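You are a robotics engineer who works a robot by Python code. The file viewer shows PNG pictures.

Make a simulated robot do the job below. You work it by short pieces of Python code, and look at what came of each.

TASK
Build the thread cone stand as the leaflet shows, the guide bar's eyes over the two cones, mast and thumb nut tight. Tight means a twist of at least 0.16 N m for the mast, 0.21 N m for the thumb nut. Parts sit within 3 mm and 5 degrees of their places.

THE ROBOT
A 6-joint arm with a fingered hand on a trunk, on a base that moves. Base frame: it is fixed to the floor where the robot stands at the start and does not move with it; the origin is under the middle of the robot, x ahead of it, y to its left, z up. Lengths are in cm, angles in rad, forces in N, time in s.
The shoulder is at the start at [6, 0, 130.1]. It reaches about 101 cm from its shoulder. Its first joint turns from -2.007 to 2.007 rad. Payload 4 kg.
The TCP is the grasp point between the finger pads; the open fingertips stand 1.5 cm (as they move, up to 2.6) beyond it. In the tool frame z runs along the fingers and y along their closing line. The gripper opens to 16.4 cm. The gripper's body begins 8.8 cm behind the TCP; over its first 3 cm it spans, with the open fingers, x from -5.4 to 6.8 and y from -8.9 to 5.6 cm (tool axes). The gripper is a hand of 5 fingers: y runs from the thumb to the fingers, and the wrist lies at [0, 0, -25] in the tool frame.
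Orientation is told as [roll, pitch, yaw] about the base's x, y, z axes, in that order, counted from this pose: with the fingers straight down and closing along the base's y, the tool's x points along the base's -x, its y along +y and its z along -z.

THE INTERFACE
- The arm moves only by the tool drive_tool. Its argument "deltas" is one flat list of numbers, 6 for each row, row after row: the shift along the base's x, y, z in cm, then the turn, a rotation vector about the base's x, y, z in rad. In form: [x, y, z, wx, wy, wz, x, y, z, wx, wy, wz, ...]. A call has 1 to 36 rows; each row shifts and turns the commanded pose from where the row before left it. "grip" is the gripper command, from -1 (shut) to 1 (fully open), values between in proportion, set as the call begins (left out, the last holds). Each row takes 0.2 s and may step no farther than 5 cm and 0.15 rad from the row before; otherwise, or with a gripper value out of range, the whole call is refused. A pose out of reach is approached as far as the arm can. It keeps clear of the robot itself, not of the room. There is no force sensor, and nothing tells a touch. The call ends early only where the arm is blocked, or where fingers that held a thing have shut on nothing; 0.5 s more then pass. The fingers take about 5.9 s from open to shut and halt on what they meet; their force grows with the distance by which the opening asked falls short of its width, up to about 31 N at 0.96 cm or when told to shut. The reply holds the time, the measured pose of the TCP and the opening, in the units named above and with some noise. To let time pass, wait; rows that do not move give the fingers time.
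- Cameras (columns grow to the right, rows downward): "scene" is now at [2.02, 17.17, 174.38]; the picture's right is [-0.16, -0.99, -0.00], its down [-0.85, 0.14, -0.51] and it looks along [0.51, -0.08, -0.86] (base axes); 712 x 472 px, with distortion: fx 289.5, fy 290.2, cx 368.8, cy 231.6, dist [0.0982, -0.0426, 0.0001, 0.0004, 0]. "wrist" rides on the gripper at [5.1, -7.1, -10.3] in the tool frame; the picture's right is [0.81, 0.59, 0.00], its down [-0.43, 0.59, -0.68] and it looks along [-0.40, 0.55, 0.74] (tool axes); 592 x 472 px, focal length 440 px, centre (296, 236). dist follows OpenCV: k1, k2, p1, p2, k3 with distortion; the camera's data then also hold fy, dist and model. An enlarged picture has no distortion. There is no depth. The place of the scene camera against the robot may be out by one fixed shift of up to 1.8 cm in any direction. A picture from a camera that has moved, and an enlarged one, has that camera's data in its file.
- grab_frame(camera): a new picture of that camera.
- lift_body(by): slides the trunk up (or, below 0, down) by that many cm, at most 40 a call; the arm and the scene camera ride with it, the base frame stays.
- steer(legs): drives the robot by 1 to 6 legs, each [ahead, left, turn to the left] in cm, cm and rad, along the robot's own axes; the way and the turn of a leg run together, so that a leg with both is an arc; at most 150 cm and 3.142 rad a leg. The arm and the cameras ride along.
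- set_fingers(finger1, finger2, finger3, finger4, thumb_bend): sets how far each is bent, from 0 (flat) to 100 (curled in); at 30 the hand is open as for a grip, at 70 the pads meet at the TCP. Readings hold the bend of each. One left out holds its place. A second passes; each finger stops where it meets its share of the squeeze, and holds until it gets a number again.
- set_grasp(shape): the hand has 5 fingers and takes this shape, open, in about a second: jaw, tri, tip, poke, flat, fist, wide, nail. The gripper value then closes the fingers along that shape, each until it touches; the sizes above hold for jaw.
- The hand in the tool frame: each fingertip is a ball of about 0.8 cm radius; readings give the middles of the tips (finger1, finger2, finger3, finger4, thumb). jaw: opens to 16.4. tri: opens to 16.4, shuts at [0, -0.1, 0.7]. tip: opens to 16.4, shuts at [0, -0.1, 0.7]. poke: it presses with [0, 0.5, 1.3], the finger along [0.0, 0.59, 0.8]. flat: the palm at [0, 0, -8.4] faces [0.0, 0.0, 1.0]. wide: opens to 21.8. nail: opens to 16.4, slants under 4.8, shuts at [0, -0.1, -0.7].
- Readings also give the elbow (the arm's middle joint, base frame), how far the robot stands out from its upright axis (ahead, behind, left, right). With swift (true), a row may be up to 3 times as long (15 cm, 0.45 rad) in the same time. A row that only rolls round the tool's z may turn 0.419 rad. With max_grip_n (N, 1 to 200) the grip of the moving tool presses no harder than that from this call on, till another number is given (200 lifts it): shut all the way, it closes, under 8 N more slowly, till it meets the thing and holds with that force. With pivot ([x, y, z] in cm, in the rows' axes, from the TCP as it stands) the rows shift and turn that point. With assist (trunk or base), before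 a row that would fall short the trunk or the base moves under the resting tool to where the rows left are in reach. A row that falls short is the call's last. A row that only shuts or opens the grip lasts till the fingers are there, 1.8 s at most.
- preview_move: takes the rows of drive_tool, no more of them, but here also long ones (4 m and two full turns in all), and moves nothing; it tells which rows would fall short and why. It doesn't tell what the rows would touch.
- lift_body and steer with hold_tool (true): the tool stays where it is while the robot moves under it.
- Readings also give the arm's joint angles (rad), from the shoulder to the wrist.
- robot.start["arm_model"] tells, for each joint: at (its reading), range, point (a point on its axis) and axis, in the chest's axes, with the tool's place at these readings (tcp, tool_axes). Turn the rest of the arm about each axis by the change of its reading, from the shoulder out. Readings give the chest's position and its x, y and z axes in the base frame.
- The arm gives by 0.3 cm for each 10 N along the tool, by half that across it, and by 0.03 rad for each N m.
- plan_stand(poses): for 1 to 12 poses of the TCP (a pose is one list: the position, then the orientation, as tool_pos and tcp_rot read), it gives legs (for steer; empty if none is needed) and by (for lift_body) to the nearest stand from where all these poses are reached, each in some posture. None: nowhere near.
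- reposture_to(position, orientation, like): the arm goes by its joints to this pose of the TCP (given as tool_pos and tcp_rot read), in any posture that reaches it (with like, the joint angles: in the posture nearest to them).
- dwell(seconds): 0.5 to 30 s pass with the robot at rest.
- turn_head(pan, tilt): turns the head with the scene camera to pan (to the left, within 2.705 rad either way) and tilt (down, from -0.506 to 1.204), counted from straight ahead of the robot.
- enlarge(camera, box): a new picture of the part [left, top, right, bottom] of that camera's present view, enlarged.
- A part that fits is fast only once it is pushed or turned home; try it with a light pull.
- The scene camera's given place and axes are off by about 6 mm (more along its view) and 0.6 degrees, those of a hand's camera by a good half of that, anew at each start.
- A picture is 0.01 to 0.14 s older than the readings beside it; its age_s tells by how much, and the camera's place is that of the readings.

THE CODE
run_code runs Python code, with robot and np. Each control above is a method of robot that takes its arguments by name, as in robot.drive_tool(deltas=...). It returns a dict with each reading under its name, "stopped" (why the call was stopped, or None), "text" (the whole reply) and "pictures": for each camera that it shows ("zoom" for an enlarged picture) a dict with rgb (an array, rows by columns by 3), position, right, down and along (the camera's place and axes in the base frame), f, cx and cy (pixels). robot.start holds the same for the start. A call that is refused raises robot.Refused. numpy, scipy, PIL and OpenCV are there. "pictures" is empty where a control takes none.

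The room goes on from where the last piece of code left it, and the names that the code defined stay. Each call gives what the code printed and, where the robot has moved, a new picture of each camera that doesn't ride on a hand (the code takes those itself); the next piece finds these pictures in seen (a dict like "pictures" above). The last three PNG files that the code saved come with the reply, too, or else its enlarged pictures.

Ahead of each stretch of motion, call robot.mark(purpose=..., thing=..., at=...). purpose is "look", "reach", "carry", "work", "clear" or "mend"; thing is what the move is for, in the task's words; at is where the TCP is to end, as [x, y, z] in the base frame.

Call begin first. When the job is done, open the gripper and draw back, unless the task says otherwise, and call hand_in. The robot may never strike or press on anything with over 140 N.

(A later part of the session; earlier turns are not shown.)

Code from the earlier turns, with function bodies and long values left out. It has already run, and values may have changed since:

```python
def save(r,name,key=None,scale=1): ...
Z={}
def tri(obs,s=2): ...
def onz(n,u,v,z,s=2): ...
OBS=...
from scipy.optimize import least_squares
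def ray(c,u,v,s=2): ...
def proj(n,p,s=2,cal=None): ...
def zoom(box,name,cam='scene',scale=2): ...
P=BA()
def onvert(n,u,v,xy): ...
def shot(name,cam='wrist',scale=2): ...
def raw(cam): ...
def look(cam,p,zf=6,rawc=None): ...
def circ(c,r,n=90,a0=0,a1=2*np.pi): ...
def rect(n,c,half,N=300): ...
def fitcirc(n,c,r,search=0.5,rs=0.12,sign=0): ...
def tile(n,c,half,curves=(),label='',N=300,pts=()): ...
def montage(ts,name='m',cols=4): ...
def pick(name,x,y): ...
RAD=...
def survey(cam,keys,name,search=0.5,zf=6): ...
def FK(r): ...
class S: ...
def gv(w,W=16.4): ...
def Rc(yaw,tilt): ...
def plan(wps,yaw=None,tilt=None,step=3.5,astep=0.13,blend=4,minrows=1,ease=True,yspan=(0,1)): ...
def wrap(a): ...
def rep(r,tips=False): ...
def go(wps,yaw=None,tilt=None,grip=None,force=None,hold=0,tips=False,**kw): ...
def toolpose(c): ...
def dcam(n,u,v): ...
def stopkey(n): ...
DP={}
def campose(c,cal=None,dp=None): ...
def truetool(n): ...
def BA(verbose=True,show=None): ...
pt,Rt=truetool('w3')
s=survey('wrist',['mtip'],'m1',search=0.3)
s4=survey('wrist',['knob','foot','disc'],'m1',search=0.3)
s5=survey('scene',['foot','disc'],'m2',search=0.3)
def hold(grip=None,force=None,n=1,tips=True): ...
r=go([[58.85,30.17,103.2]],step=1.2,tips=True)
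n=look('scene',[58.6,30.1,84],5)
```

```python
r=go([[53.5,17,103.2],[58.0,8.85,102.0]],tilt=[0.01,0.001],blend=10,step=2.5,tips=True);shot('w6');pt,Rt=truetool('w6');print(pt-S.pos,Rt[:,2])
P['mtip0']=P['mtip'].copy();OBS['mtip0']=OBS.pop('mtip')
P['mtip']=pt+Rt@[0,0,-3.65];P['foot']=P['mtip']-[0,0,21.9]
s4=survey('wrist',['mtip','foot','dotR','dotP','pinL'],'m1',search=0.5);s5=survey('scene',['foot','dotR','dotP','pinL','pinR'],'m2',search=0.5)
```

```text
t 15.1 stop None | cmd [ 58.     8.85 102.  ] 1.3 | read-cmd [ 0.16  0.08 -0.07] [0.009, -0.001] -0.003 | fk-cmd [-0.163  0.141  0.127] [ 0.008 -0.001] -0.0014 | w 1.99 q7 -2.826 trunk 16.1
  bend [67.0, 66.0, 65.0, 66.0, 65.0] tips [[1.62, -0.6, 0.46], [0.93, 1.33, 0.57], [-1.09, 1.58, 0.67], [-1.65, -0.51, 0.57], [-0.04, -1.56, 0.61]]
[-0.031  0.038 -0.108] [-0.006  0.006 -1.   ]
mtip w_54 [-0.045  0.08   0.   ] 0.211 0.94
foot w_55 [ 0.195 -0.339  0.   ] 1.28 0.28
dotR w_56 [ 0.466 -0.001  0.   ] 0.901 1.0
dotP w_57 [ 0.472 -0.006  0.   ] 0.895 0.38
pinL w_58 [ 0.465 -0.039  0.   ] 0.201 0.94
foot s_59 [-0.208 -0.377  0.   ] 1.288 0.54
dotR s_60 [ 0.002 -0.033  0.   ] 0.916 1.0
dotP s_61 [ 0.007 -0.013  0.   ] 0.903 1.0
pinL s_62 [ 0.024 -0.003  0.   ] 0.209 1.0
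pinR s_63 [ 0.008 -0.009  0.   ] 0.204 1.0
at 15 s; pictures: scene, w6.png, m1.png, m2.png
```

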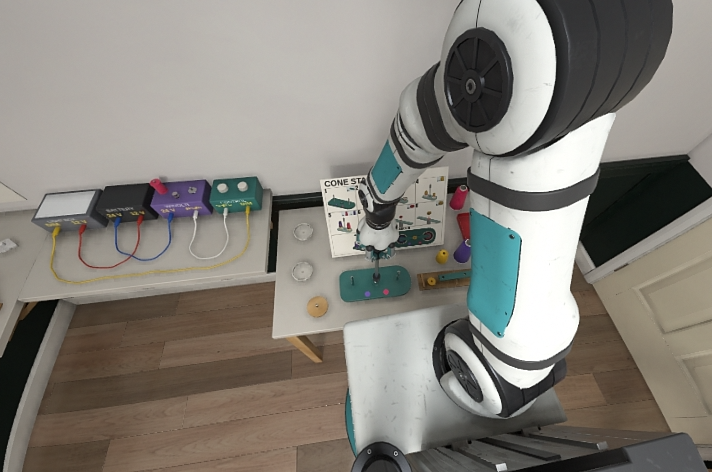

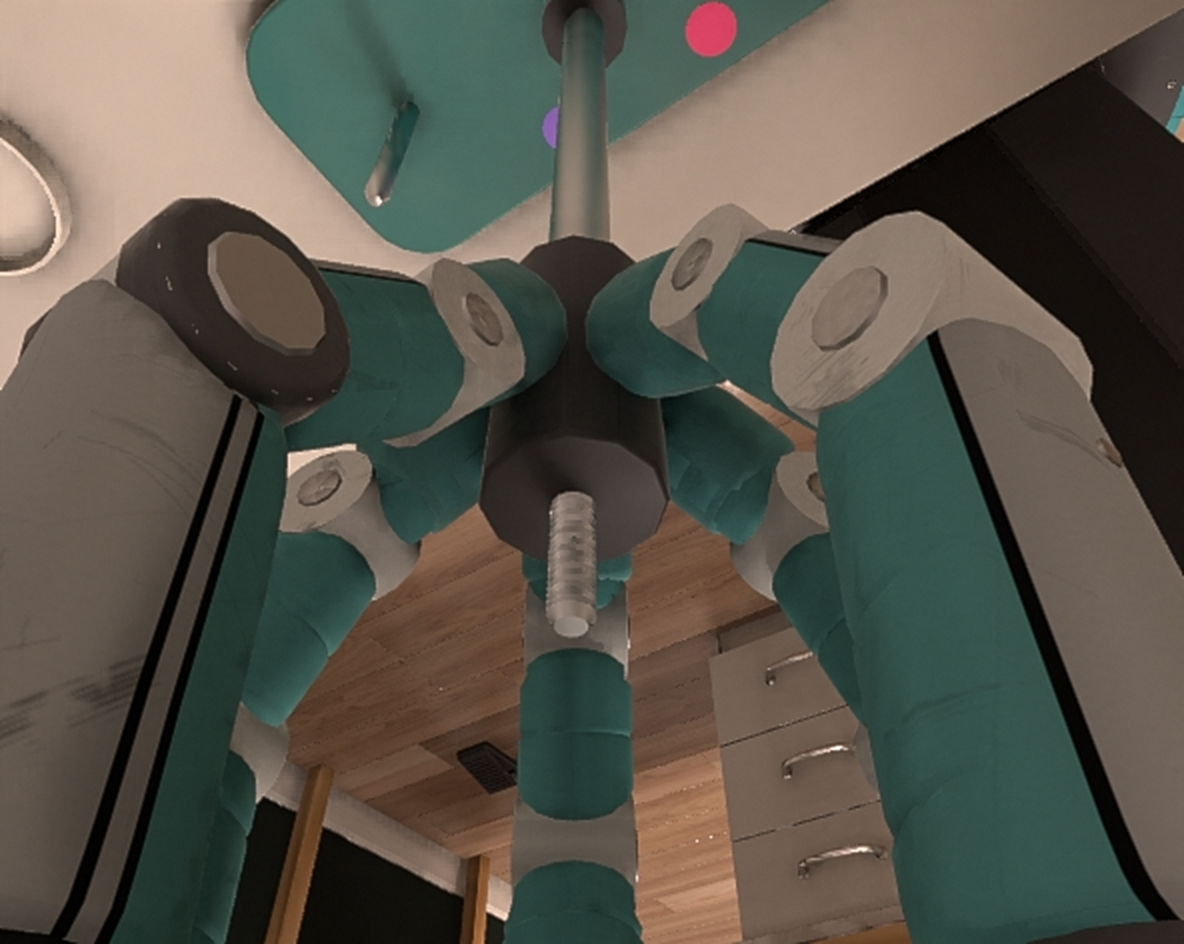

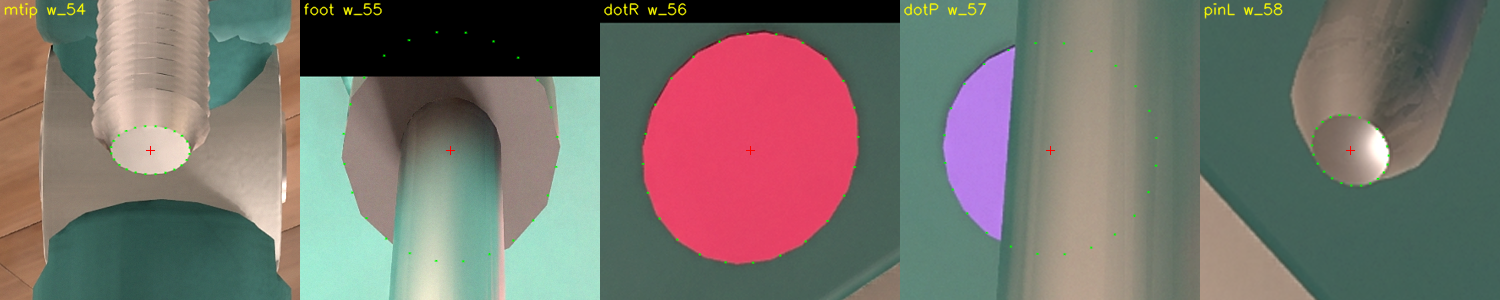

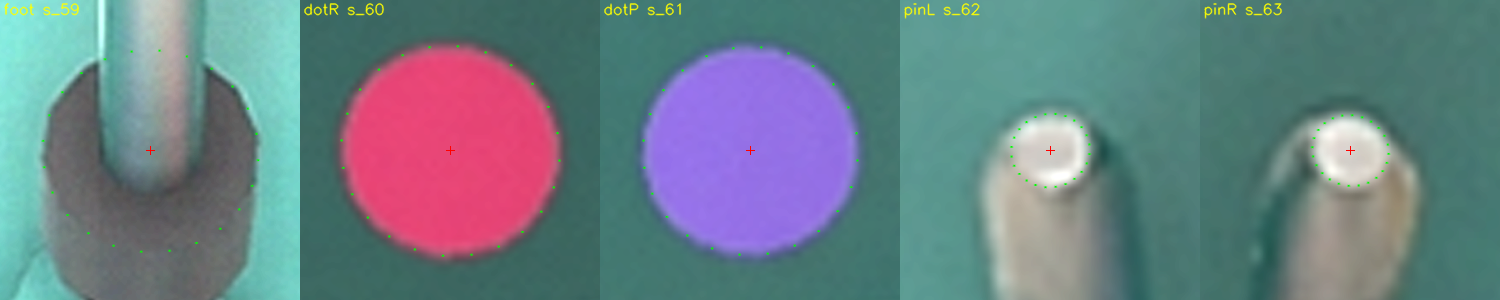

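```python
for s in (s4,s5):
    for k in s:
        if k in('dotR','dotP','pinL','pinR'): OBS[k].append(s[k])
OBS['footA']=[s4['foot'],s5['foot']]
c,_,_=fitcirc('w_50',P['disc'],3.48,0.3,0.02);c2,_,_=fitcirc('s_52',P['disc'],3.48,0.3,0.02);c3,r3,q3=fitcirc('p1',P['disc'],3.48,0.3,0.02);c4,r4,q4=fitcirc('wc',P['disc'],3.48,0.3,0.02);print(c,c2,c3,r3,q3,c4,r4,q4)
OBS['disc']=[('w_50',*proj('w_50',c)),('s_52',*proj('s_52',c2)),('p1',*proj('p1',c3)),('wc',*proj('wc',c4))]
BA(show=['mtip0','stud','washer','dish1','footA','disc','pinL','pinR','dotR','dotP'])
pt,Rt=truetool('w6');print(pt,Rt[:,2],'foot-stud',P['footA']-P['stud'],'tip',onz(*s4['mtip'],P['footA'][2]+21.9))
for n in ['w2','w3']: print(truetool(n)[0],truetool(n)[1][:,2])
```

```text
[58.727 30.01  77.35 ] [58.526 30.128 77.35 ] [58.514 30.18  77.35 ] 3.4881468632470267 0.9027777777777778 [58.601 30.364 77.35 ] 3.4885932386886953 0.8472222222222222
cost 86.82071632318235 156 [3.581 0.525 0.969]
wrist [0.24  0.097 0.118] [-0.159  0.412  2.586] [0.021 0.076 0.118] [1.255 1.324 1.204]
scene [-0.919 -0.306 -0.054] [-0.635 -1.688 17.187] [0.123 0.143 0.134] [1.005 1.189 1.058]
p1 [ 0.005 -0.008  0.001] [ 0.079  0.051 -0.016]
wc [ 0.035 -0.02   0.01 ] [-0.166 -0.763  1.153]
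s_17 [-0.     0.005 -0.001] [-0.046 -0.001  0.006]
w_26 [-0.097 -0.076 -0.023] [ 1.389 -1.878 -0.448]
w_55 [ 0.144  0.063 -0.006] [-0.383  2.018  0.325]
s_59 [-0.002  0.003 -0.   ] [-0.031 -0.026  0.006]
w_37 [-0.038  0.001 -0.002] [-0.007 -0.296 -0.069]
w_50 [-0.074  0.016  0.007] [-0.282 -0.441 -0.025]
s_52 [-0.002  0.    -0.   ] [-0.002 -0.024  0.006]
washer [ 42.989 -31.375  77.55 ] [0.042 0.053 0.142] [('p3', 0.5), ('wa', 0.5), ('s_1', 0.4), ('w_18', 0.4)]
dotR [53.32   6.974 78.058] [0.045 0.061 0.143] [('p2', 0.9), ('wc', 0.4), ('s_10', 0.7), ('w_27', 0.4), ('w_56', 0.1), ('s_60', 0.4)]
dotP [55.275 13.082 78.06 ] [0.049 0.065 0.144] [('p2', 1.0), ('wc', 0.2), ('s_11', 0.2), ('w_28', 0.5), ('w_57', 0.3), ('s_61', 0.1)]
stud [58.021  8.839 80.002] [0.047 0.066 0.144] [('p2', 1.1), ('wc', 0.2), ('s_12', 0.5), ('w_29', 0.3)]
pinR [55.643  1.376 85.511] [0.041 0.061 0.141] [('p2', 1.1), ('wc', 0.7), ('s_13', 0.2), ('w_30', 0.9), ('s_63', 0.1)]
pinL [60.402 16.281 85.501] [0.05  0.069 0.141] [('p2', 0.6), ('wc', 0.8), ('s_14', 0.2), ('w_58', 0.6), ('s_62', 0.4)]
dish1 [72.955 30.795 76.912] [0.07  0.088 0.154] [('p1', 0.6), ('wc', 0.5), ('s_15', 0.1), ('w_31', 0.4)]
mtip0 [ 58.801  30.121 101.783] [0.061 0.076 0.137] [('p1', 1.4), ('s_17', 0.6), ('w_37', 0.1), ('w_47', 0.4)]
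footA [57.932  8.508 83.63 ] [0.045 0.063 0.145] [('w_55', 0.4), ('s_59', 0.3)]
disc [58.728 30.132 77.366] [0.064 0.076 0.152] [('w_50', 0.0), ('s_52', 0.2), ('p1', 1.2), ('wc', 0.5)]
[ 57.806   8.818 101.943] [-0.008  0.005 -1.   ] foot-stud [-0.089 -0.332  3.628] tip [ 57.757   8.927 105.53 ]
[ 58.15   29.698 106.519] [-0.007 -0.002 -1.   ]
[58.626 30.23  97.908] [-0.006 -0.003 -1.   ]
at 15 s; pictures: none, as the robot has not moved
```

```python
def regstop(obs,verbose=True):
    """fit the pose error of one stop's camera to known points"""
    key=stopkey(list(obs.values())[0][0]);sg=np.array([.1]*3+[.0015]*3) if key[0]=='wrist' else np.array([.03]*3+[.0003]*3)
    def res(x):
        r=[]
        for k,(n,u,v) in obs.items():
            o,R=campose(Z[n],None,{key:x});q=(P[k]-o)@R;d=dcam(n,u,v);r+=list((q[:2]-d[:2]/d[2]*q[2])/0.012)
        return np.r_[r,x/sg]
    s=least_squares(res,np.zeros(6),x_scale=sg);DP[key]=s.x
    if verbose: print('reg',key[0],s.x[:3],s.x[3:]*1000,'res',s.fun[:-6]*0.012)
def mastcheck(zf):
    P['foot']=np.array([*P['stud'][:2],zf]);pt,Rt=truetool(raw('wrist'));P['mtip']=pt+Rt@[0,0,-3.65]
    s4=survey('wrist',['mtip','foot','dotR','pinL'],'m1',search=0.5);s5=survey('scene',['foot','dotR','dotP','pinL','pinR'],'m2',search=0.4)
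    regstop({k:s4[k] for k in ['dotR','pinL']});regstop({k:s5[k] for k in ['dotR','dotP','pinL','pinR']})
    f,e=tri([s4['foot'],s5['foot']]);t=onz(*s4['mtip'],f[2]+21.9);b=f+(f-t)*2.5/21.9
    print('bottom-stud',b-P['stud'],e,'tip-stud',t-P['stud'],'tool',truetool(s4['foot'][0])[0])
r=go([[58.2,8.88,101.35]],tilt=[0.027,0.007],minrows=2,tips=True)
mastcheck(82.95)
```

```text
t 15.8 stop None | cmd [ 58.2    8.88 101.35] 1.3 | read-cmd [ 0.13  0.1  -0.04] [0.015, -0.017] -0.002 | fk-cmd [-0.141  0.144  0.118] [ 0.015 -0.017] -0.0001 | w 1.99 q7 -2.88 trunk 16.1
  bend [67.0, 66.0, 65.0, 66.0, 65.0] tips [[1.62, -0.6, 0.46], [0.93, 1.33, 0.57], [-1.09, 1.58, 0.67], [-1.65, -0.51, 0.57], [-0.04, -1.56, 0.61]]
mtip w_64 [-0.026  0.063  0.   ] 0.21 0.85
foot w_65 [0.031 0.125 0.   ] 1.272 0.29
dotR w_66 [0.036 0.118 0.   ] 0.899 0.92
pinL w_67 [0.045 0.037 0.   ] 0.201 0.93
foot s_68 [ 0.049 -0.019  0.   ] 1.283 0.57
dotR s_69 [ 0.018 -0.025  0.   ] 0.916 1.0
dotP s_70 [ 0.015 -0.013  0.   ] 0.905 1.0
pinL s_71 [ 0.026 -0.008  0.   ] 0.209 0.96
pinR s_72 [ 0.019 -0.01   0.   ] 0.202 1.0
reg wrist [ 0.07   0.048 -0.133] [ 0.962  1.159 -1.366] res [ 0.001 -0.009 -0.     0.01 ]
reg scene [-0.001  0.011  0.001] [-0.103 -0.034  0.036] res [-0.01   0.004 -0.001 -0.004  0.006  0.004  0.004 -0.002]
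bottom-stud [0.007 0.015 0.523] [0.006368332535052309, 0.0063683325350584975] tip-stud [ 0.007  0.001 24.923] tool [ 58.018   8.846 101.289]
at 16 s; pictures: scene, m1.png, m2.png
```

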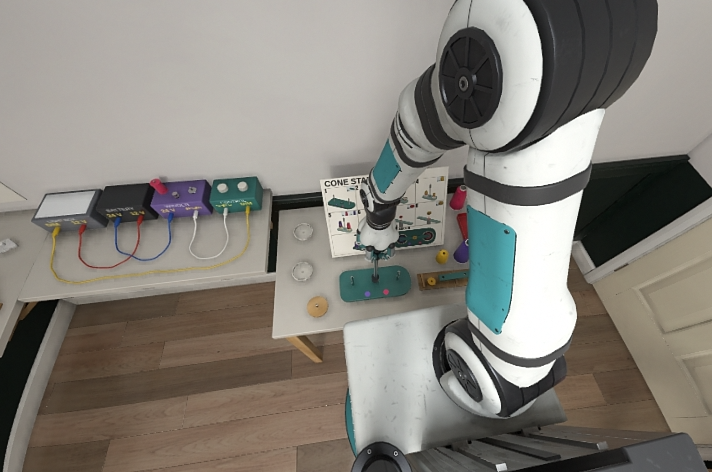

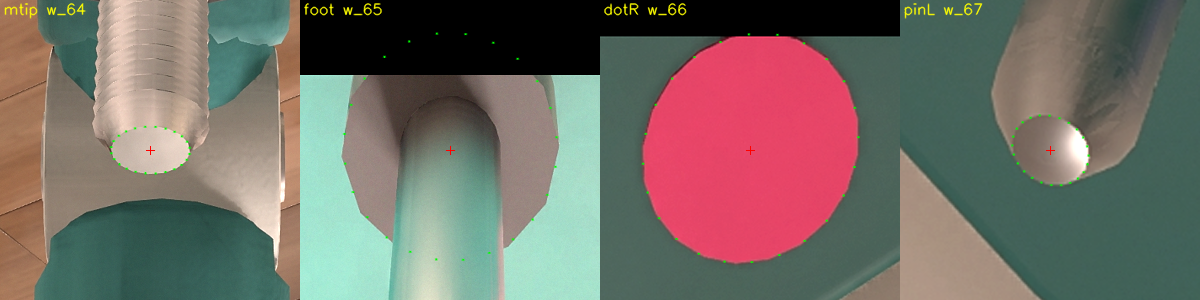

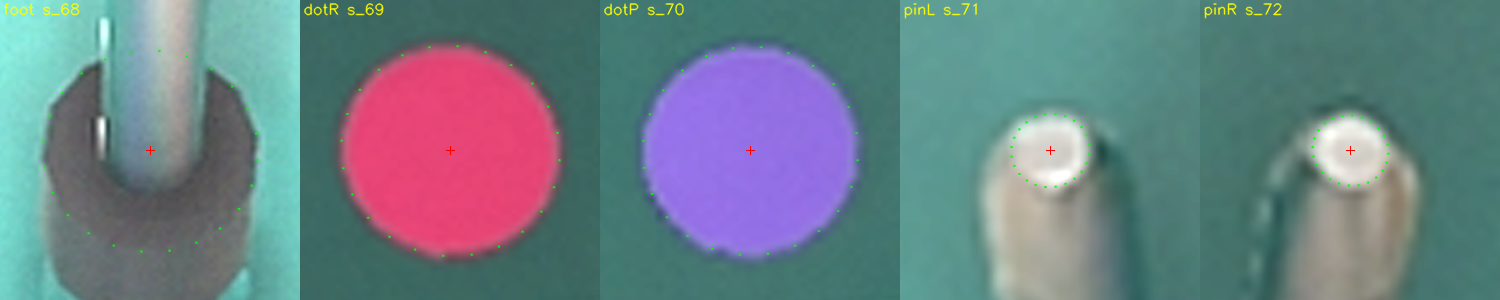

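```python
def tipz(verbose=True):
    rc=raw('wrist');pt,Rt=truetool(rc);g=pt+Rt@[0,0,-3.7];n=look('wrist',g,3,rc);c,rr,q=fitcirc(n,g,0.208,0.6,0.1)
    o,d=ray(Z[n],*proj(n,c));o=(o-pt)@Rt;d=d@Rt;t=-(o[:2]@d[:2])/(d[:2]@d[:2]);print('tip in tool',o+t*d,round(rr,3),round(q,2));return n
print(tri([('p2',707,458),('wc',437,310)]))
tipz()
r=go([[58.2,8.88,100.3]],step=0.35,tips=True);tipz();mastcheck(82.0)
```

```text
(array([58.015,  8.82 , 78.471]), [0.008839459981577286, 0.008839459981574893])
tip in tool [-0.015 -0.011 -3.696] 0.209 0.9
t 17.1 stop None | cmd [ 58.2    8.88 100.3 ] 1.3 | read-cmd [0.07 0.13 0.19] [0.015, -0.02] -0.001 | fk-cmd [0.029 0.192 0.332] [ 0.013 -0.018] -0.0011 | w 1.98 q7 -2.88 trunk 16.1
  bend [67.0, 66.0, 65.0, 66.0, 65.0] tips [[1.62, -0.6, 0.46], [0.93, 1.33, 0.57], [-1.09, 1.58, 0.67], [-1.65, -0.51, 0.57], [-0.04, -1.56, 0.61]]
tip in tool [-0.027 -0.021 -3.726] 0.21 0.86
mtip w_75 [-0.036  0.104  0.   ] 0.212 0.83
foot w_76 [0.    0.384 0.   ] 1.293 0.32
dotR w_77 [0.035 0.154 0.   ] 0.904 1.0
pinL w_78 [0.062 0.155 0.   ] 0.202 0.93
foot s_79 [0.175 0.066 0.   ] 1.279 0.53
dotR s_80 [0.001 0.011 0.   ] 0.915 1.0
dotP s_81 [ 0.012 -0.01   0.   ] 0.906 1.0
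pinL s_82 [ 0.018 -0.01   0.   ] 0.203 1.0
pinR s_83 [ 0.01  -0.009  0.   ] 0.199 1.0
reg wrist [ 0.111 -0.058 -0.014] [ 0.812  0.93  -0.613] res [-0.001 -0.004  0.003  0.003]
reg scene [-0.001  0.007 -0.   ] [-0.033 -0.006 -0.084] res [ 0.01  -0.013 -0.004  0.004 -0.002  0.008 -0.003  0.003]
bottom-stud [ 0.022  0.143 -0.116] [7.832824634481759e-05, 7.832824634646496e-05] tip-stud [ 0.057  0.11  24.284] tool [ 58.053   8.963 100.608]
at 17 s; pictures: scene, m1.png, m2.png
```

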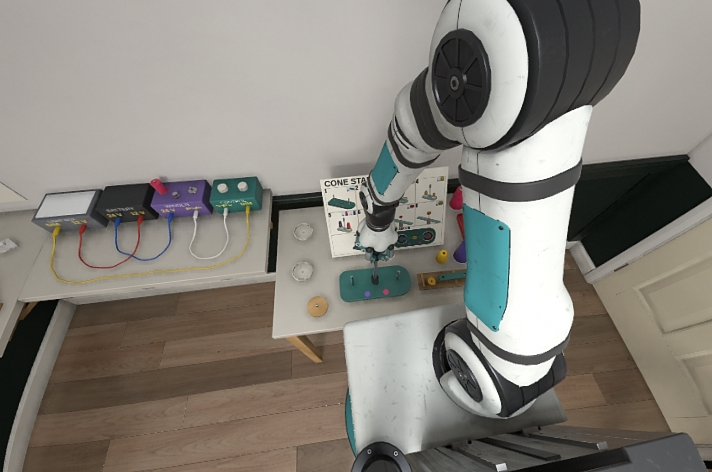

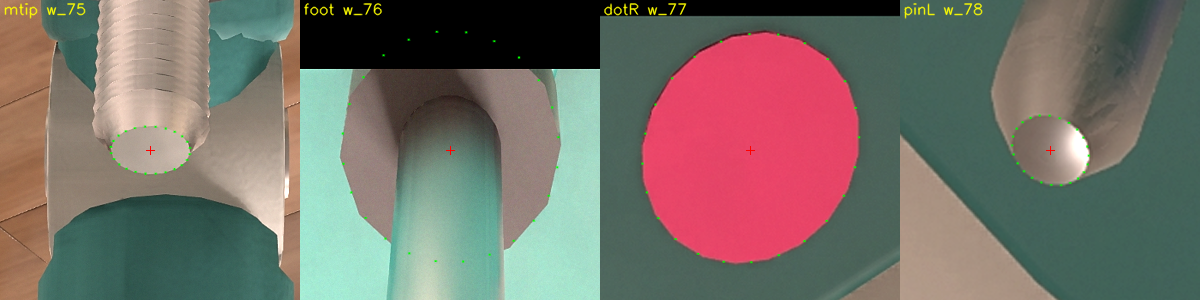

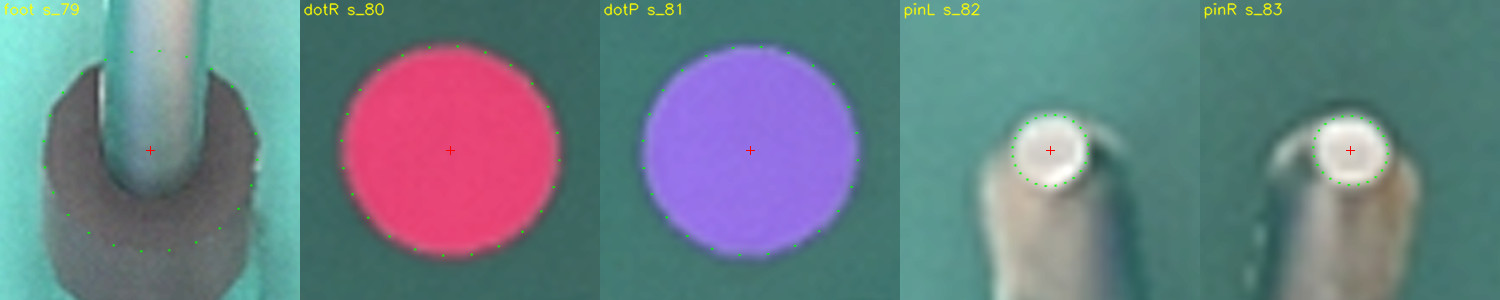

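```python
r=go([[58.19,8.76,100.8]],step=0.35,minrows=2);tipz();mastcheck(82.5)
```

```text
t 17.7 stop None | cmd [ 58.19   8.76 100.8 ] 1.3 | read-cmd [ 0.    0.11 -0.03] [0.016, -0.019] -0.002 | fk-cmd [-0.134  0.126 -0.097] [ 0.016 -0.017] -0.0012 | w 1.98 q7 -2.882 trunk 16.1
tip in tool [-0.022 -0.017 -3.705] 0.209 0.83
mtip w_85 [-0.026  0.078  0.   ] 0.21 0.85
foot w_86 [0.165 0.108 0.   ] 1.273 0.25
dotR w_87 [0.21 0.11 0.  ] 0.901 1.0
pinL w_88 [0.22  0.081 0.   ] 0.202 0.93
foot s_89 [-0.041 -0.009  0.   ] 1.279 0.5
dotR s_90 [ 0.001 -0.031  0.   ] 0.918 1.0
dotP s_91 [ 0.007 -0.02   0.   ] 0.905 1.0
pinL s_92 [ 0.015 -0.013  0.   ] 0.208 0.93
pinR s_93 [ 0.008 -0.018  0.   ] 0.204 0.97
reg wrist [0.19  0.057 0.009] [ 0.099  1.548 -0.535] res [-0.    -0.004  0.003  0.005]
reg scene [-0.005  0.008  0.004] [-0.064 -0.09   0.037] res [-0.012 -0.001 -0.    -0.     0.008  0.003  0.003 -0.001]
bottom-stud [-0.046  0.008 -0.006] [0.0017050661511513949, 0.0017050661511574044] tip-stud [-0.048  0.042 24.394] tool [ 57.97    8.865 100.766]
at 18 s; pictures: scene, m1.png, m2.png
```

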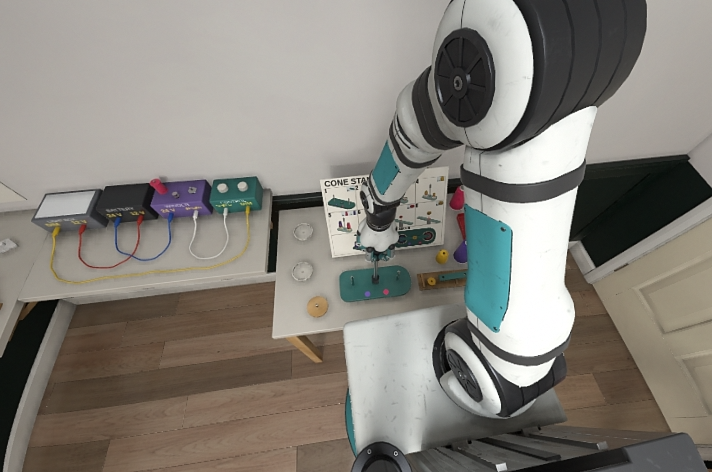

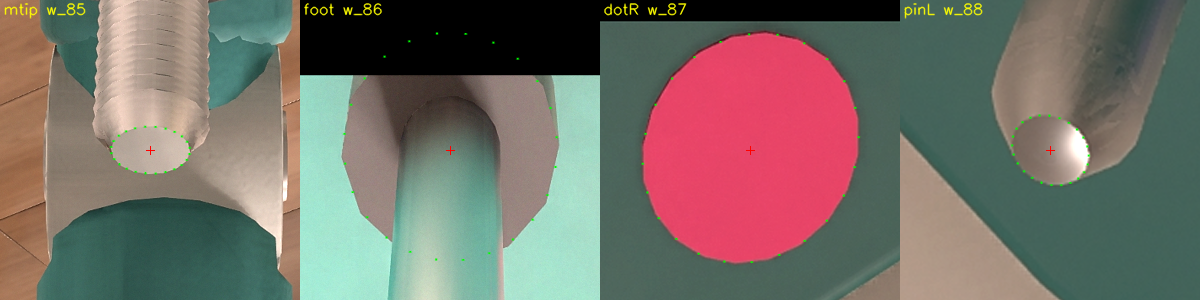

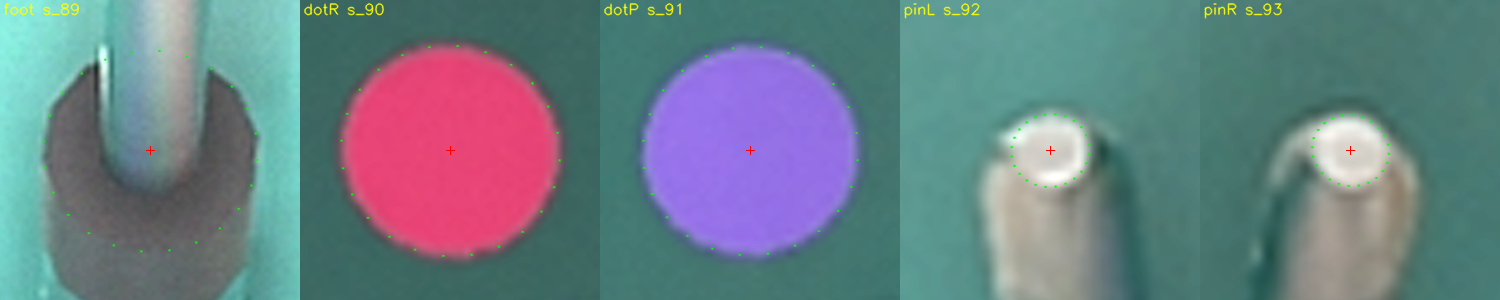

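```python
r=go([[58.21,8.75,100.35]],step=0.25,minrows=2);tipz();mastcheck(82.1)
```

```text
t 18.8 stop None | cmd [ 58.21   8.75 100.35] 1.3 | read-cmd [-0.03  0.11  0.07] [0.016, -0.019] -0.002 | fk-cmd [-0.055  0.074 -0.003] [ 0.013 -0.018] -0.0023 | w 2.01 q7 -2.885 trunk 16.1
tip in tool [-0.02  -0.015 -3.701] 0.209 0.88
mtip w_95 [-0.025  0.071  0.   ] 0.211 0.92
foot w_96 [0.127 0.019 0.   ] 1.27 0.25
dotR w_97 [0.162 0.078 0.   ] 0.901 1.0
pinL w_98 [0.158 0.046 0.   ] 0.201 0.93
foot s_99 [-0.05 -0.05  0.  ] 1.278 0.49
dotR s_100 [ 0.004 -0.025  0.   ] 0.917 1.0
dotP s_101 [ 0.006 -0.013  0.   ] 0.905 1.0
pinL s_102 [ 0.018 -0.008  0.   ] 0.209 0.97
pinR s_103 [ 0.012 -0.014  0.   ] 0.202 1.0
reg wrist [ 0.136  0.056 -0.017] [-0.023  1.107 -0.158] res [ 0.001 -0.002  0.001  0.003]
reg scene [-0.003  0.009  0.006] [-0.06  -0.061  0.034] res [-0.011 -0.001  0.    -0.004  0.008  0.005  0.002  0.001]
bottom-stud [-0.041 -0.04  -0.448] [0.005066584659356358, 0.005066584659355097] tip-stud [-0.034 -0.029 23.952] tool [ 57.985   8.798 100.327]
at 19 s; pictures: scene, m1.png, m2.png
```

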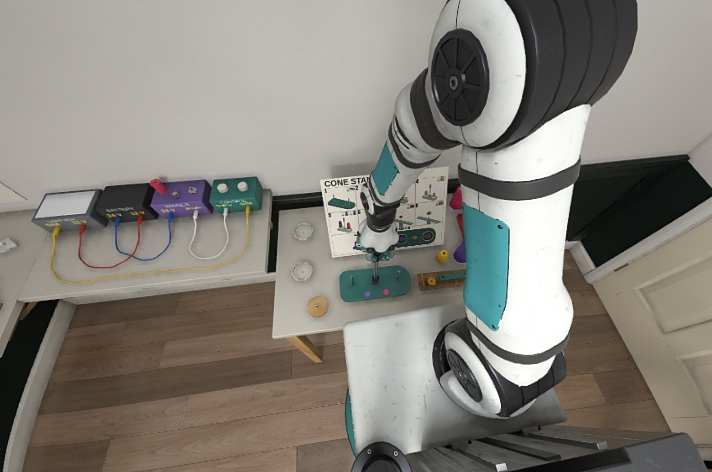

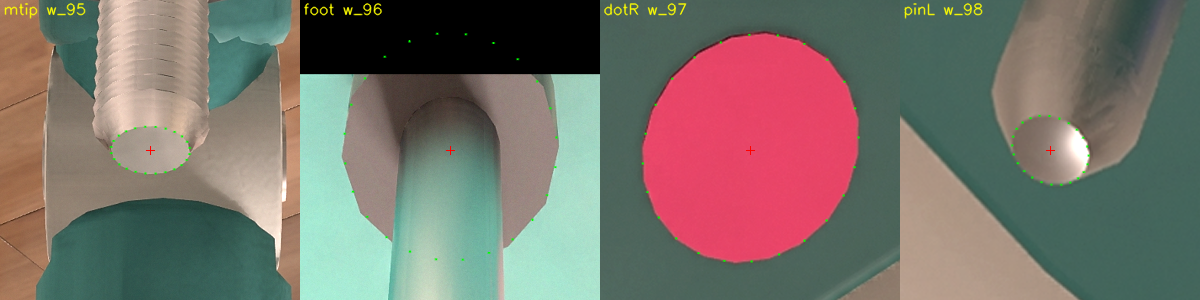

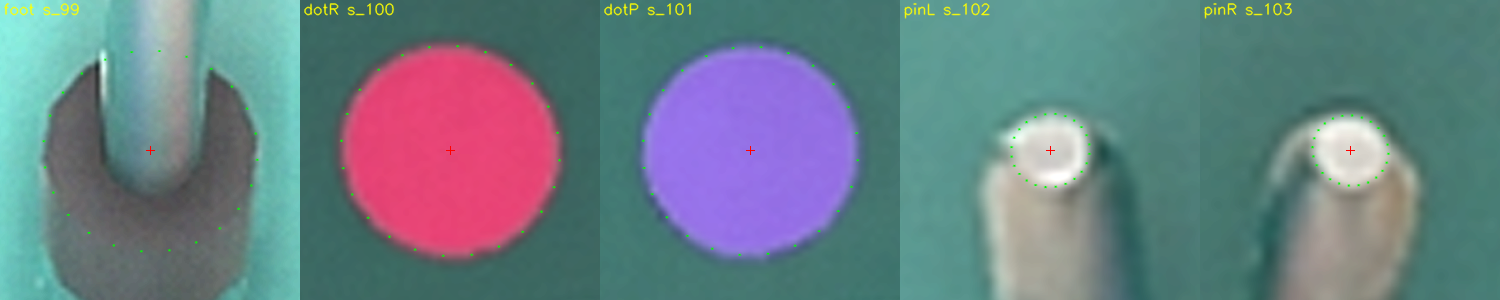

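```python
r=go([[58.24,8.78,99.7]],tilt=[0.018,0.003],step=0.25,minrows=2);tipz();mastcheck(81.6)
```

```text
t 20.1 stop None | cmd [58.24  8.78 99.7 ] 1.3 | read-cmd [-0.06  0.14 -0.1 ] [0.011, -0.015] -0.001 | fk-cmd [-0.121  0.343  0.057] [ 0.009 -0.015] 0.0002 | w 2.01 q7 -2.875 trunk 16.1
tip in tool [-0.041 -0.032 -3.747] 0.207 0.94
mtip w_105 [-0.039  0.137  0.   ] 0.209 0.93
foot w_106 [ 0.234 -0.001  0.   ] 1.265 0.28
dotR w_107 [0.222 0.055 0.   ] 0.899 1.0
pinL w_108 [ 0.208 -0.007  0.   ] 0.201 0.93
foot s_109 [-0.029  0.009  0.   ] 1.275 0.51
dotR s_110 [ 0.009 -0.024  0.   ] 0.915 1.0
dotP s_111 [ 0.015 -0.011  0.   ] 0.905 1.0
pinL s_112 [0.012 0.007 0.   ] 0.213 1.0
pinR s_113 [ 0.014 -0.01   0.   ] 0.204 0.97
reg wrist [ 0.154  0.118 -0.035] [-0.241  1.332 -0.306] res [ 0.002 -0.003  0.     0.005]
reg scene [0.001 0.007 0.006] [-0.081 -0.027  0.086] res [-0.014  0.003 -0.     0.003  0.013 -0.006  0.001  0.001]
bottom-stud [ 0.018 -0.031 -1.03 ] [0.0008837631709951124, 0.000883763170982053] tip-stud [-0.125  0.223 23.37 ] tool [57.919  8.984 99.732]
at 20 s; pictures: scene, m1.png, m2.png
```

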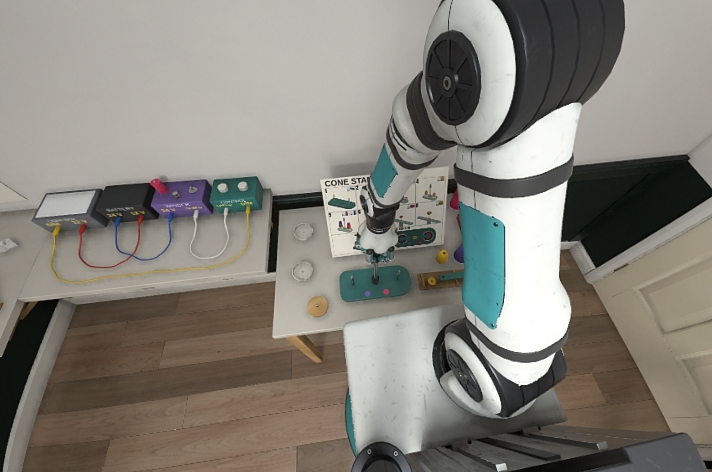

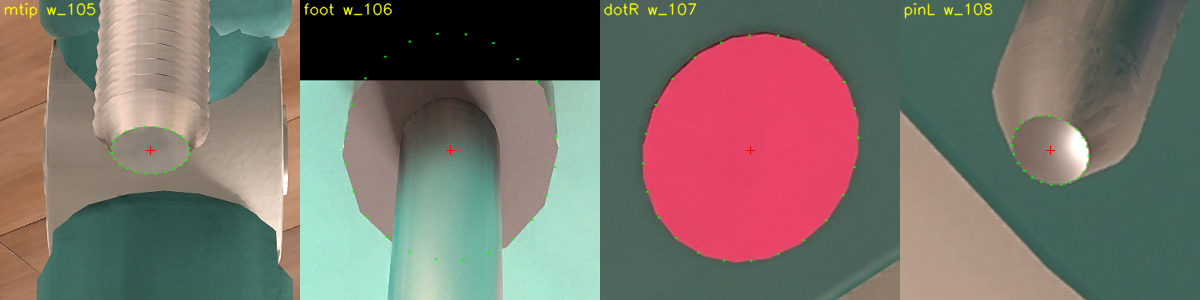

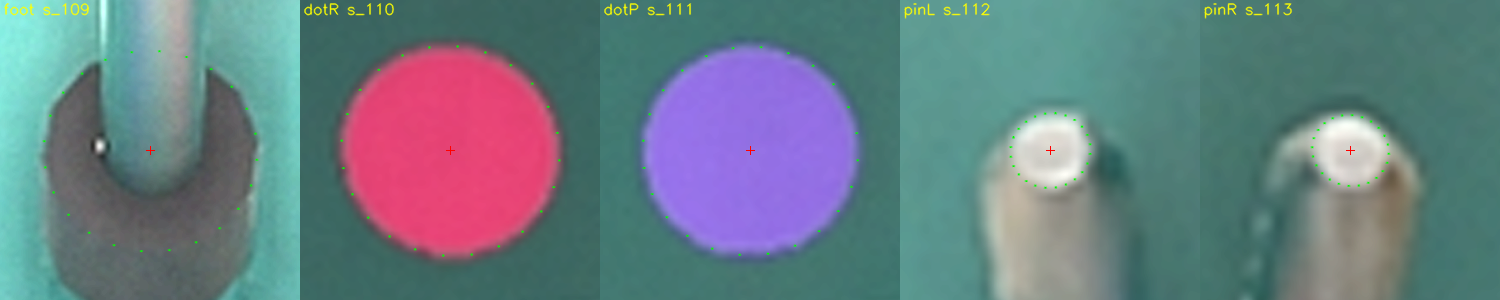

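```python
r=go([[58.24,8.76,99.42]],tilt=[0.027,0.007],step=0.25,minrows=2);tipz();mastcheck(81.4)
```

```text
t 21.0 stop None | cmd [58.24  8.76 99.42] 1.3 | read-cmd [-0.04  0.13  0.16] [0.014, -0.025] -0.001 | fk-cmd [-0.135  0.378  0.32 ] [ 0.013 -0.024] -0.0004 | w 2.03 q7 -2.908 trunk 16.1
tip in tool [-0.053 -0.042 -3.807] 0.207 0.94
mtip w_115 [-0.078  0.217  0.   ] 0.21 0.97
foot w_116 [0.151 0.048 0.   ] 1.27 0.25
dotR w_117 [0.172 0.042 0.   ] 0.9 1.0
pinL w_118 [0.16  0.003 0.   ] 0.201 0.93
foot s_119 [ 0.034 -0.034  0.   ] 1.28 0.51
dotR s_120 [ 0.001 -0.033  0.   ] 0.916 1.0
dotP s_121 [ 0.003 -0.022  0.   ] 0.906 1.0
pinL s_122 [-0.003 -0.004  0.   ] 0.206 1.0
pinR s_123 [ 0.    -0.022  0.   ] 0.204 0.97
reg wrist [ 0.12   0.082 -0.016] [-0.264  0.962 -0.018] res [ 0.002 -0.002  0.     0.003]
reg scene [-0.007  0.003  0.006] [-0.056 -0.095  0.095] res [-0.01   0.005 -0.001  0.004  0.012 -0.008 -0.002 -0.   ]
bottom-stud [ 0.021 -0.026 -1.025] [0.0014008369597021573, 0.0014008369597007274] tip-stud [-0.13   0.222 23.375] tool [57.935  8.958 99.722]
at 21 s; pictures: scene, m1.png, m2.png
```

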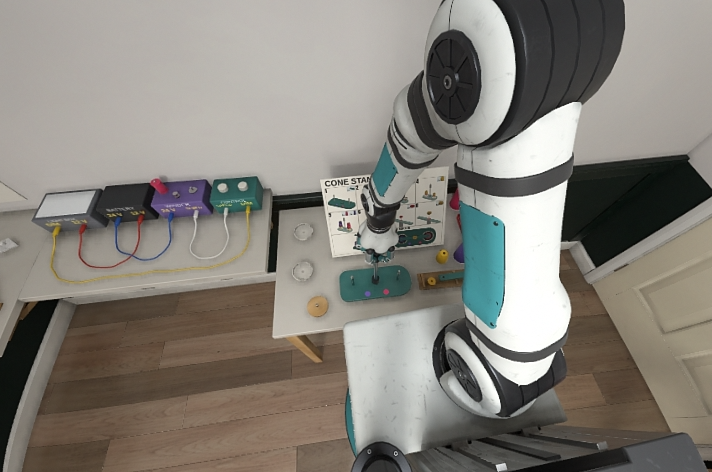

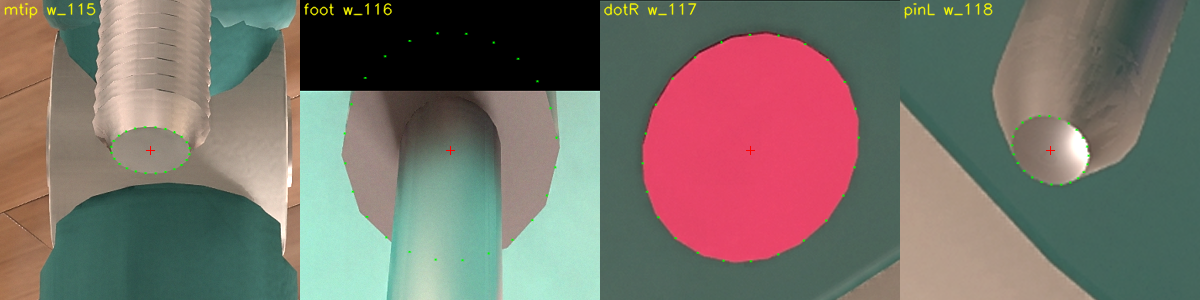

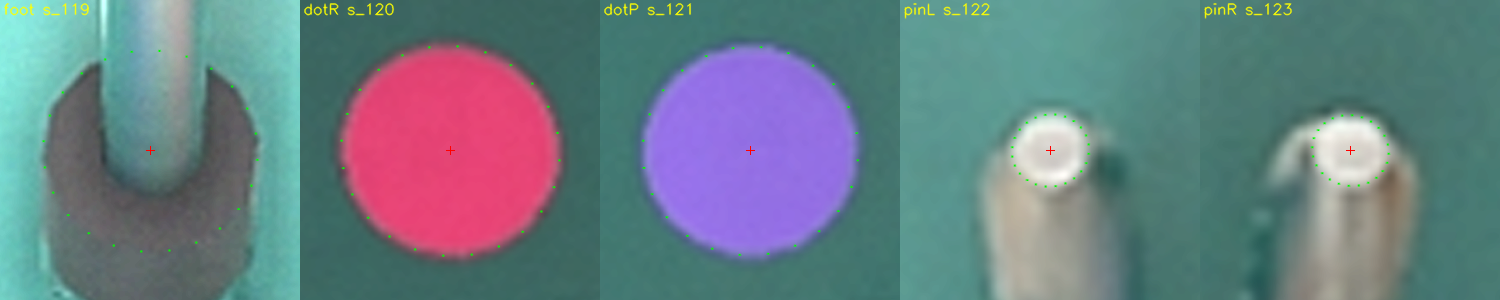

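```python
def basecheck(zf,name='m2'):
    P['foot']=np.array([*P['stud'][:2],zf])
    s5=survey('scene',['foot','dotR','dotP','pinL','pinR'],name,search=0.4)
    q={k:onz(*s5[k],P[k][2]) for k in s5};d=q['pinL']-q['pinR'];d0=P['pinL']-P['pinR']
    c=(q['pinL']+q['pinR'])/2
    print('base turn deg',np.degrees(np.arctan2(d[1],d[0])-np.arctan2(d0[1],d0[0])),'shift',c-(P['pinL']+P['pinR'])/2,'foot',onvert(*s5['foot'],c)-P['stud']-[0,0,2.5]))
basecheck(81.4)
robot.mark(purpose='work',thing='mast',at=[58.24,8.8,99.1])
r=go([[58.24,8.8,99.42]],yaw=-0.9,tilt=[0.003,-0.003],astep=0.145,tips=True);tipz();basecheck(81.3);shot('w7')
```

```text
Traceback (most recent call last):
  File "code28", line 6
    print('base turn deg',np.degrees(np.arctan2(d[1],d[0])-np.arctan2(d0[1],d0[0])),'shift',c-(P['pinL']+P['pinR'])/2,'foot',onvert(*s5['foot'],c)-P['stud']-[0,0,2.5]))
                                                                                                                                                                       ^
SyntaxError: unmatched ')'
at 21 s; pictures: none, as the robot has not moved
```

```python
def basecheck(zf,name='m2'):
    P['foot']=np.array([*P['stud'][:2],zf])
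    s5=survey('scene',['foot','dotR','dotP','pinL','pinR'],name,search=0.4)
    q={k:onz(*s5[k],P[k][2]) for k in s5};d=q['pinL']-q['pinR'];d0=P['pinL']-P['pinR']
    c=(q['pinL']+q['pinR'])/2
    print('base turn deg',np.degrees(np.arctan2(d[1],d[0])-np.arctan2(d0[1],d0[0])),'shift',c-(P['pinL']+P['pinR'])/2,'foot',onvert(*s5['foot'],c)-P['stud']-[0,0,2.5])
basecheck(81.4)
robot.mark(purpose='work',thing='mast',at=[58.24,8.8,99.1])
r=go([[58.24,8.8,99.42]],yaw=-0.9,tilt=[0.003,-0.003],astep=0.145,tips=True);tipz();basecheck(81.3);shot('w7')
```

```text
foot s_124 [ 0.026 -0.013  0.   ] 1.283 0.51
dotR s_125 [ 0.001 -0.012  0.   ] 0.916 1.0
dotP s_126 [ 0.003 -0.003  0.   ] 0.906 1.0
pinL s_127 [-0.003  0.014  0.   ] 0.206 1.0
pinR s_128 [-0.002 -0.001  0.   ] 0.205 0.97
base turn deg 0.02296043441971061 shift [-0.003  0.007  0.   ] foot [ 0.001 -0.001 -1.031]
t 25.1 stop None | cmd [58.24  8.8  99.42] -0.9 | read-cmd [-0.26  0.33  0.31] [0.003, 0.006] -0.002 | fk-cmd [-0.318  0.346  0.197] [0.005 0.006] -0.0005 | w 2.0 q7 -0.646 trunk 16.1
  bend [66.0, 65.0, 65.0, 66.0, 65.0] tips [[1.58, -0.49, 0.59], [1.11, 1.43, 0.62], [-0.98, 1.52, 0.62], [-1.67, -0.45, 0.57], [-0.04, -1.56, 0.61]]
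tip in tool [ 0.068  0.051 -3.669] 0.207 0.58
foot s_130 [ 0.055 -0.046  0.   ] 1.281 0.49
dotR s_131 [ 0.009 -0.036  0.   ] 0.915 1.0
dotP s_132 [ 0.013 -0.023  0.   ] 0.906 1.0
pinL s_133 [ 0.01  -0.003  0.   ] 0.208 0.92
pinR s_134 [ 0.008 -0.023  0.   ] 0.204 0.99
base turn deg 0.014189189256474746 shift [ 0.009 -0.013  0.   ] foot [ 0.011 -0.023 -1.077]
at 25 s; pictures: scene, m2.png, w7.png
```

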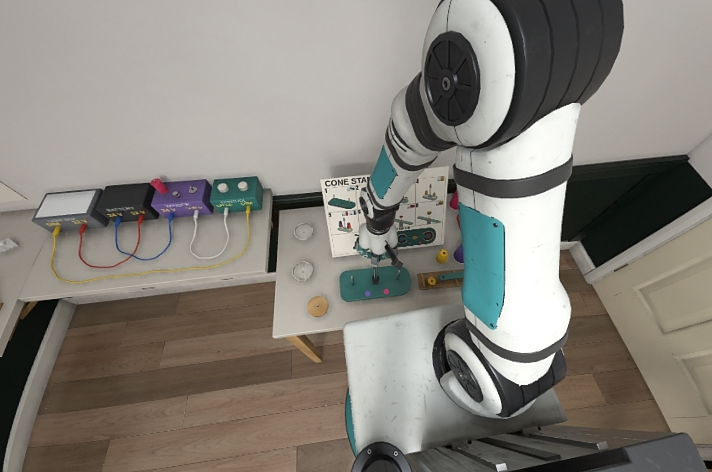

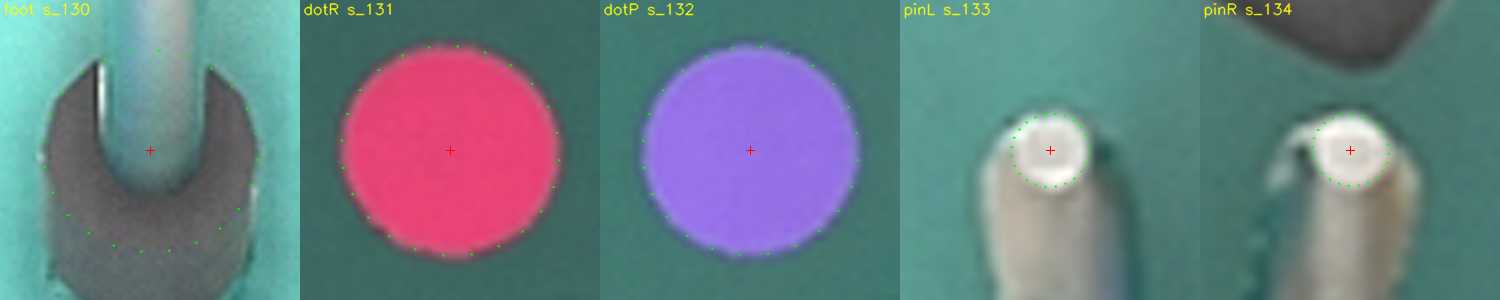

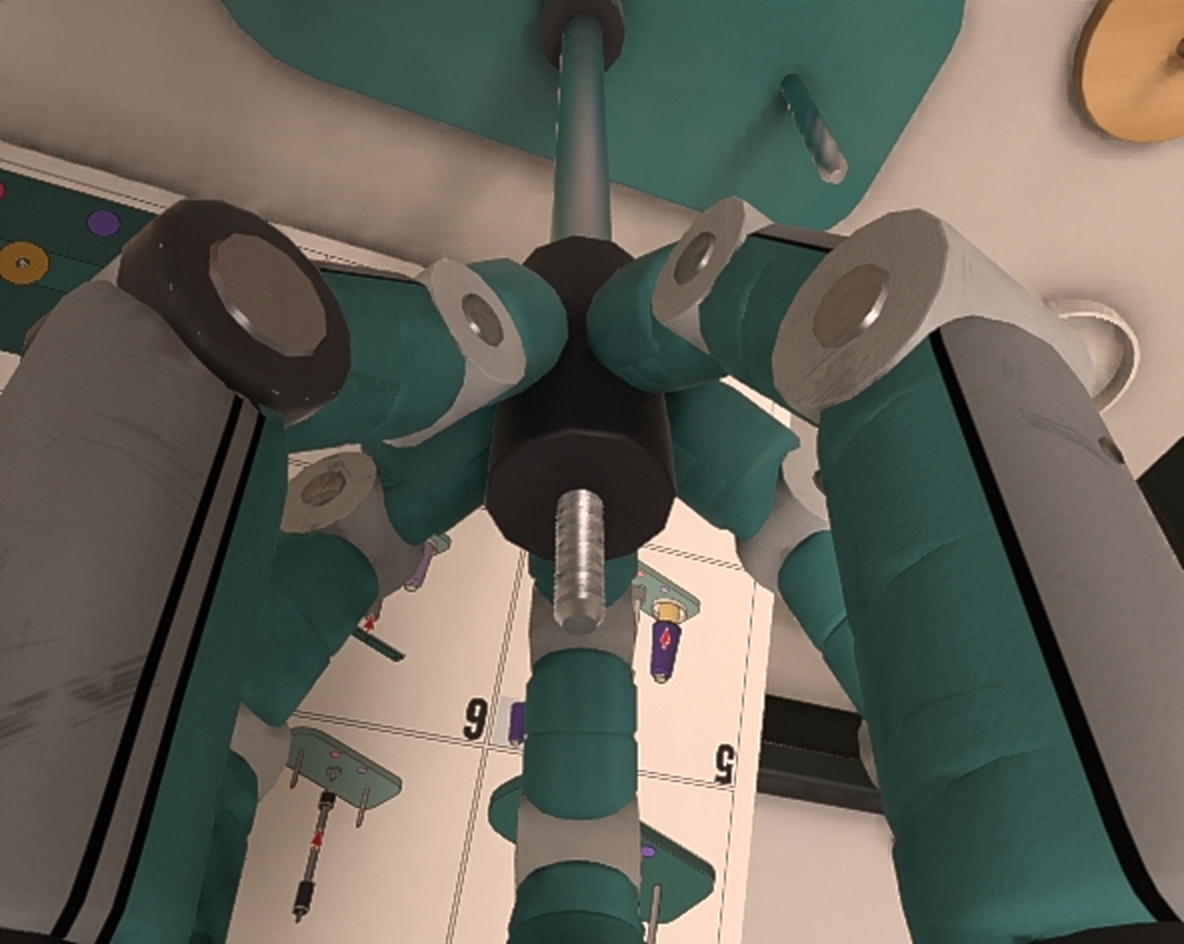

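```python
rc=raw('wrist');pt,Rt=truetool(rc);P['mtip']=pt+Rt@[0,0,-3.7]
sB=survey('wrist',['mtip','foot','pinL'],'m1',search=0.5)
r=go([[58.12,8.97,99.42]],yaw=-4.45,tilt=[0,0],astep=0.148,tips=True);tipz();basecheck(81.3);shot('w8')
pt,Rt=truetool('w8');P['mtip']=pt+Rt@[0,0,-3.7]
sC=survey('wrist',['mtip','foot','pinR','dotR','dotP'],'m1',search=0.5)
```

```text
mtip w_135 [-0.039  0.086  0.   ] 0.207 0.83
foot w_136 [-0.339  0.418  0.   ] 1.275 0.4
pinL w_137 [-0.398  0.418  0.   ] 0.202 0.9
t 30.8 stop None | cmd [58.12  8.97 99.42] -4.45 | read-cmd [-0.08  0.16  0.23] [0.001, -0.003] 0.0018 | fk-cmd [-0.003  0.2    0.207] [ 0.    -0.002] 0.0014 | w 2.0 q7 2.925 trunk 16.1
  bend [67.0, 66.0, 65.0, 66.0, 65.0] tips [[1.54, -0.51, 0.46], [0.99, 1.37, 0.61], [-1.06, 1.39, 0.73], [-1.69, -0.61, 0.58], [-0.01, -1.7, 0.53]]
tip in tool [-0.049 -0.038 -3.676] 0.209 0.92
foot s_139 [ 0.03  -0.039  0.   ] 1.284 0.53
dotR s_140 [ 0.008 -0.043  0.   ] 0.916 1.0
dotP s_141 [ 0.012 -0.031  0.   ] 0.905 1.0
pinL s_142 [ 0.019 -0.024  0.   ] 0.21 1.0
pinR s_143 [ 0.011 -0.029  0.   ] 0.2 1.0
base turn deg -0.024028360395543662 shift [ 0.015 -0.026  0.   ] foot [ 0.019 -0.034 -1.171]
mtip w_144 [0.048 0.044 0.   ] 0.208 0.9
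foot w_145 [0.281 0.245 0.   ] 1.273 0.33
pinR w_146 [0.312 0.257 0.   ] 0.201 0.96
dotR w_147 [0.291 0.234 0.   ] 0.903 1.0
dotP w_148 [0.292 0.234 0.   ] 0.9 1.0
at 31 s; pictures: scene, m2.png, w8.png, m1.png
```

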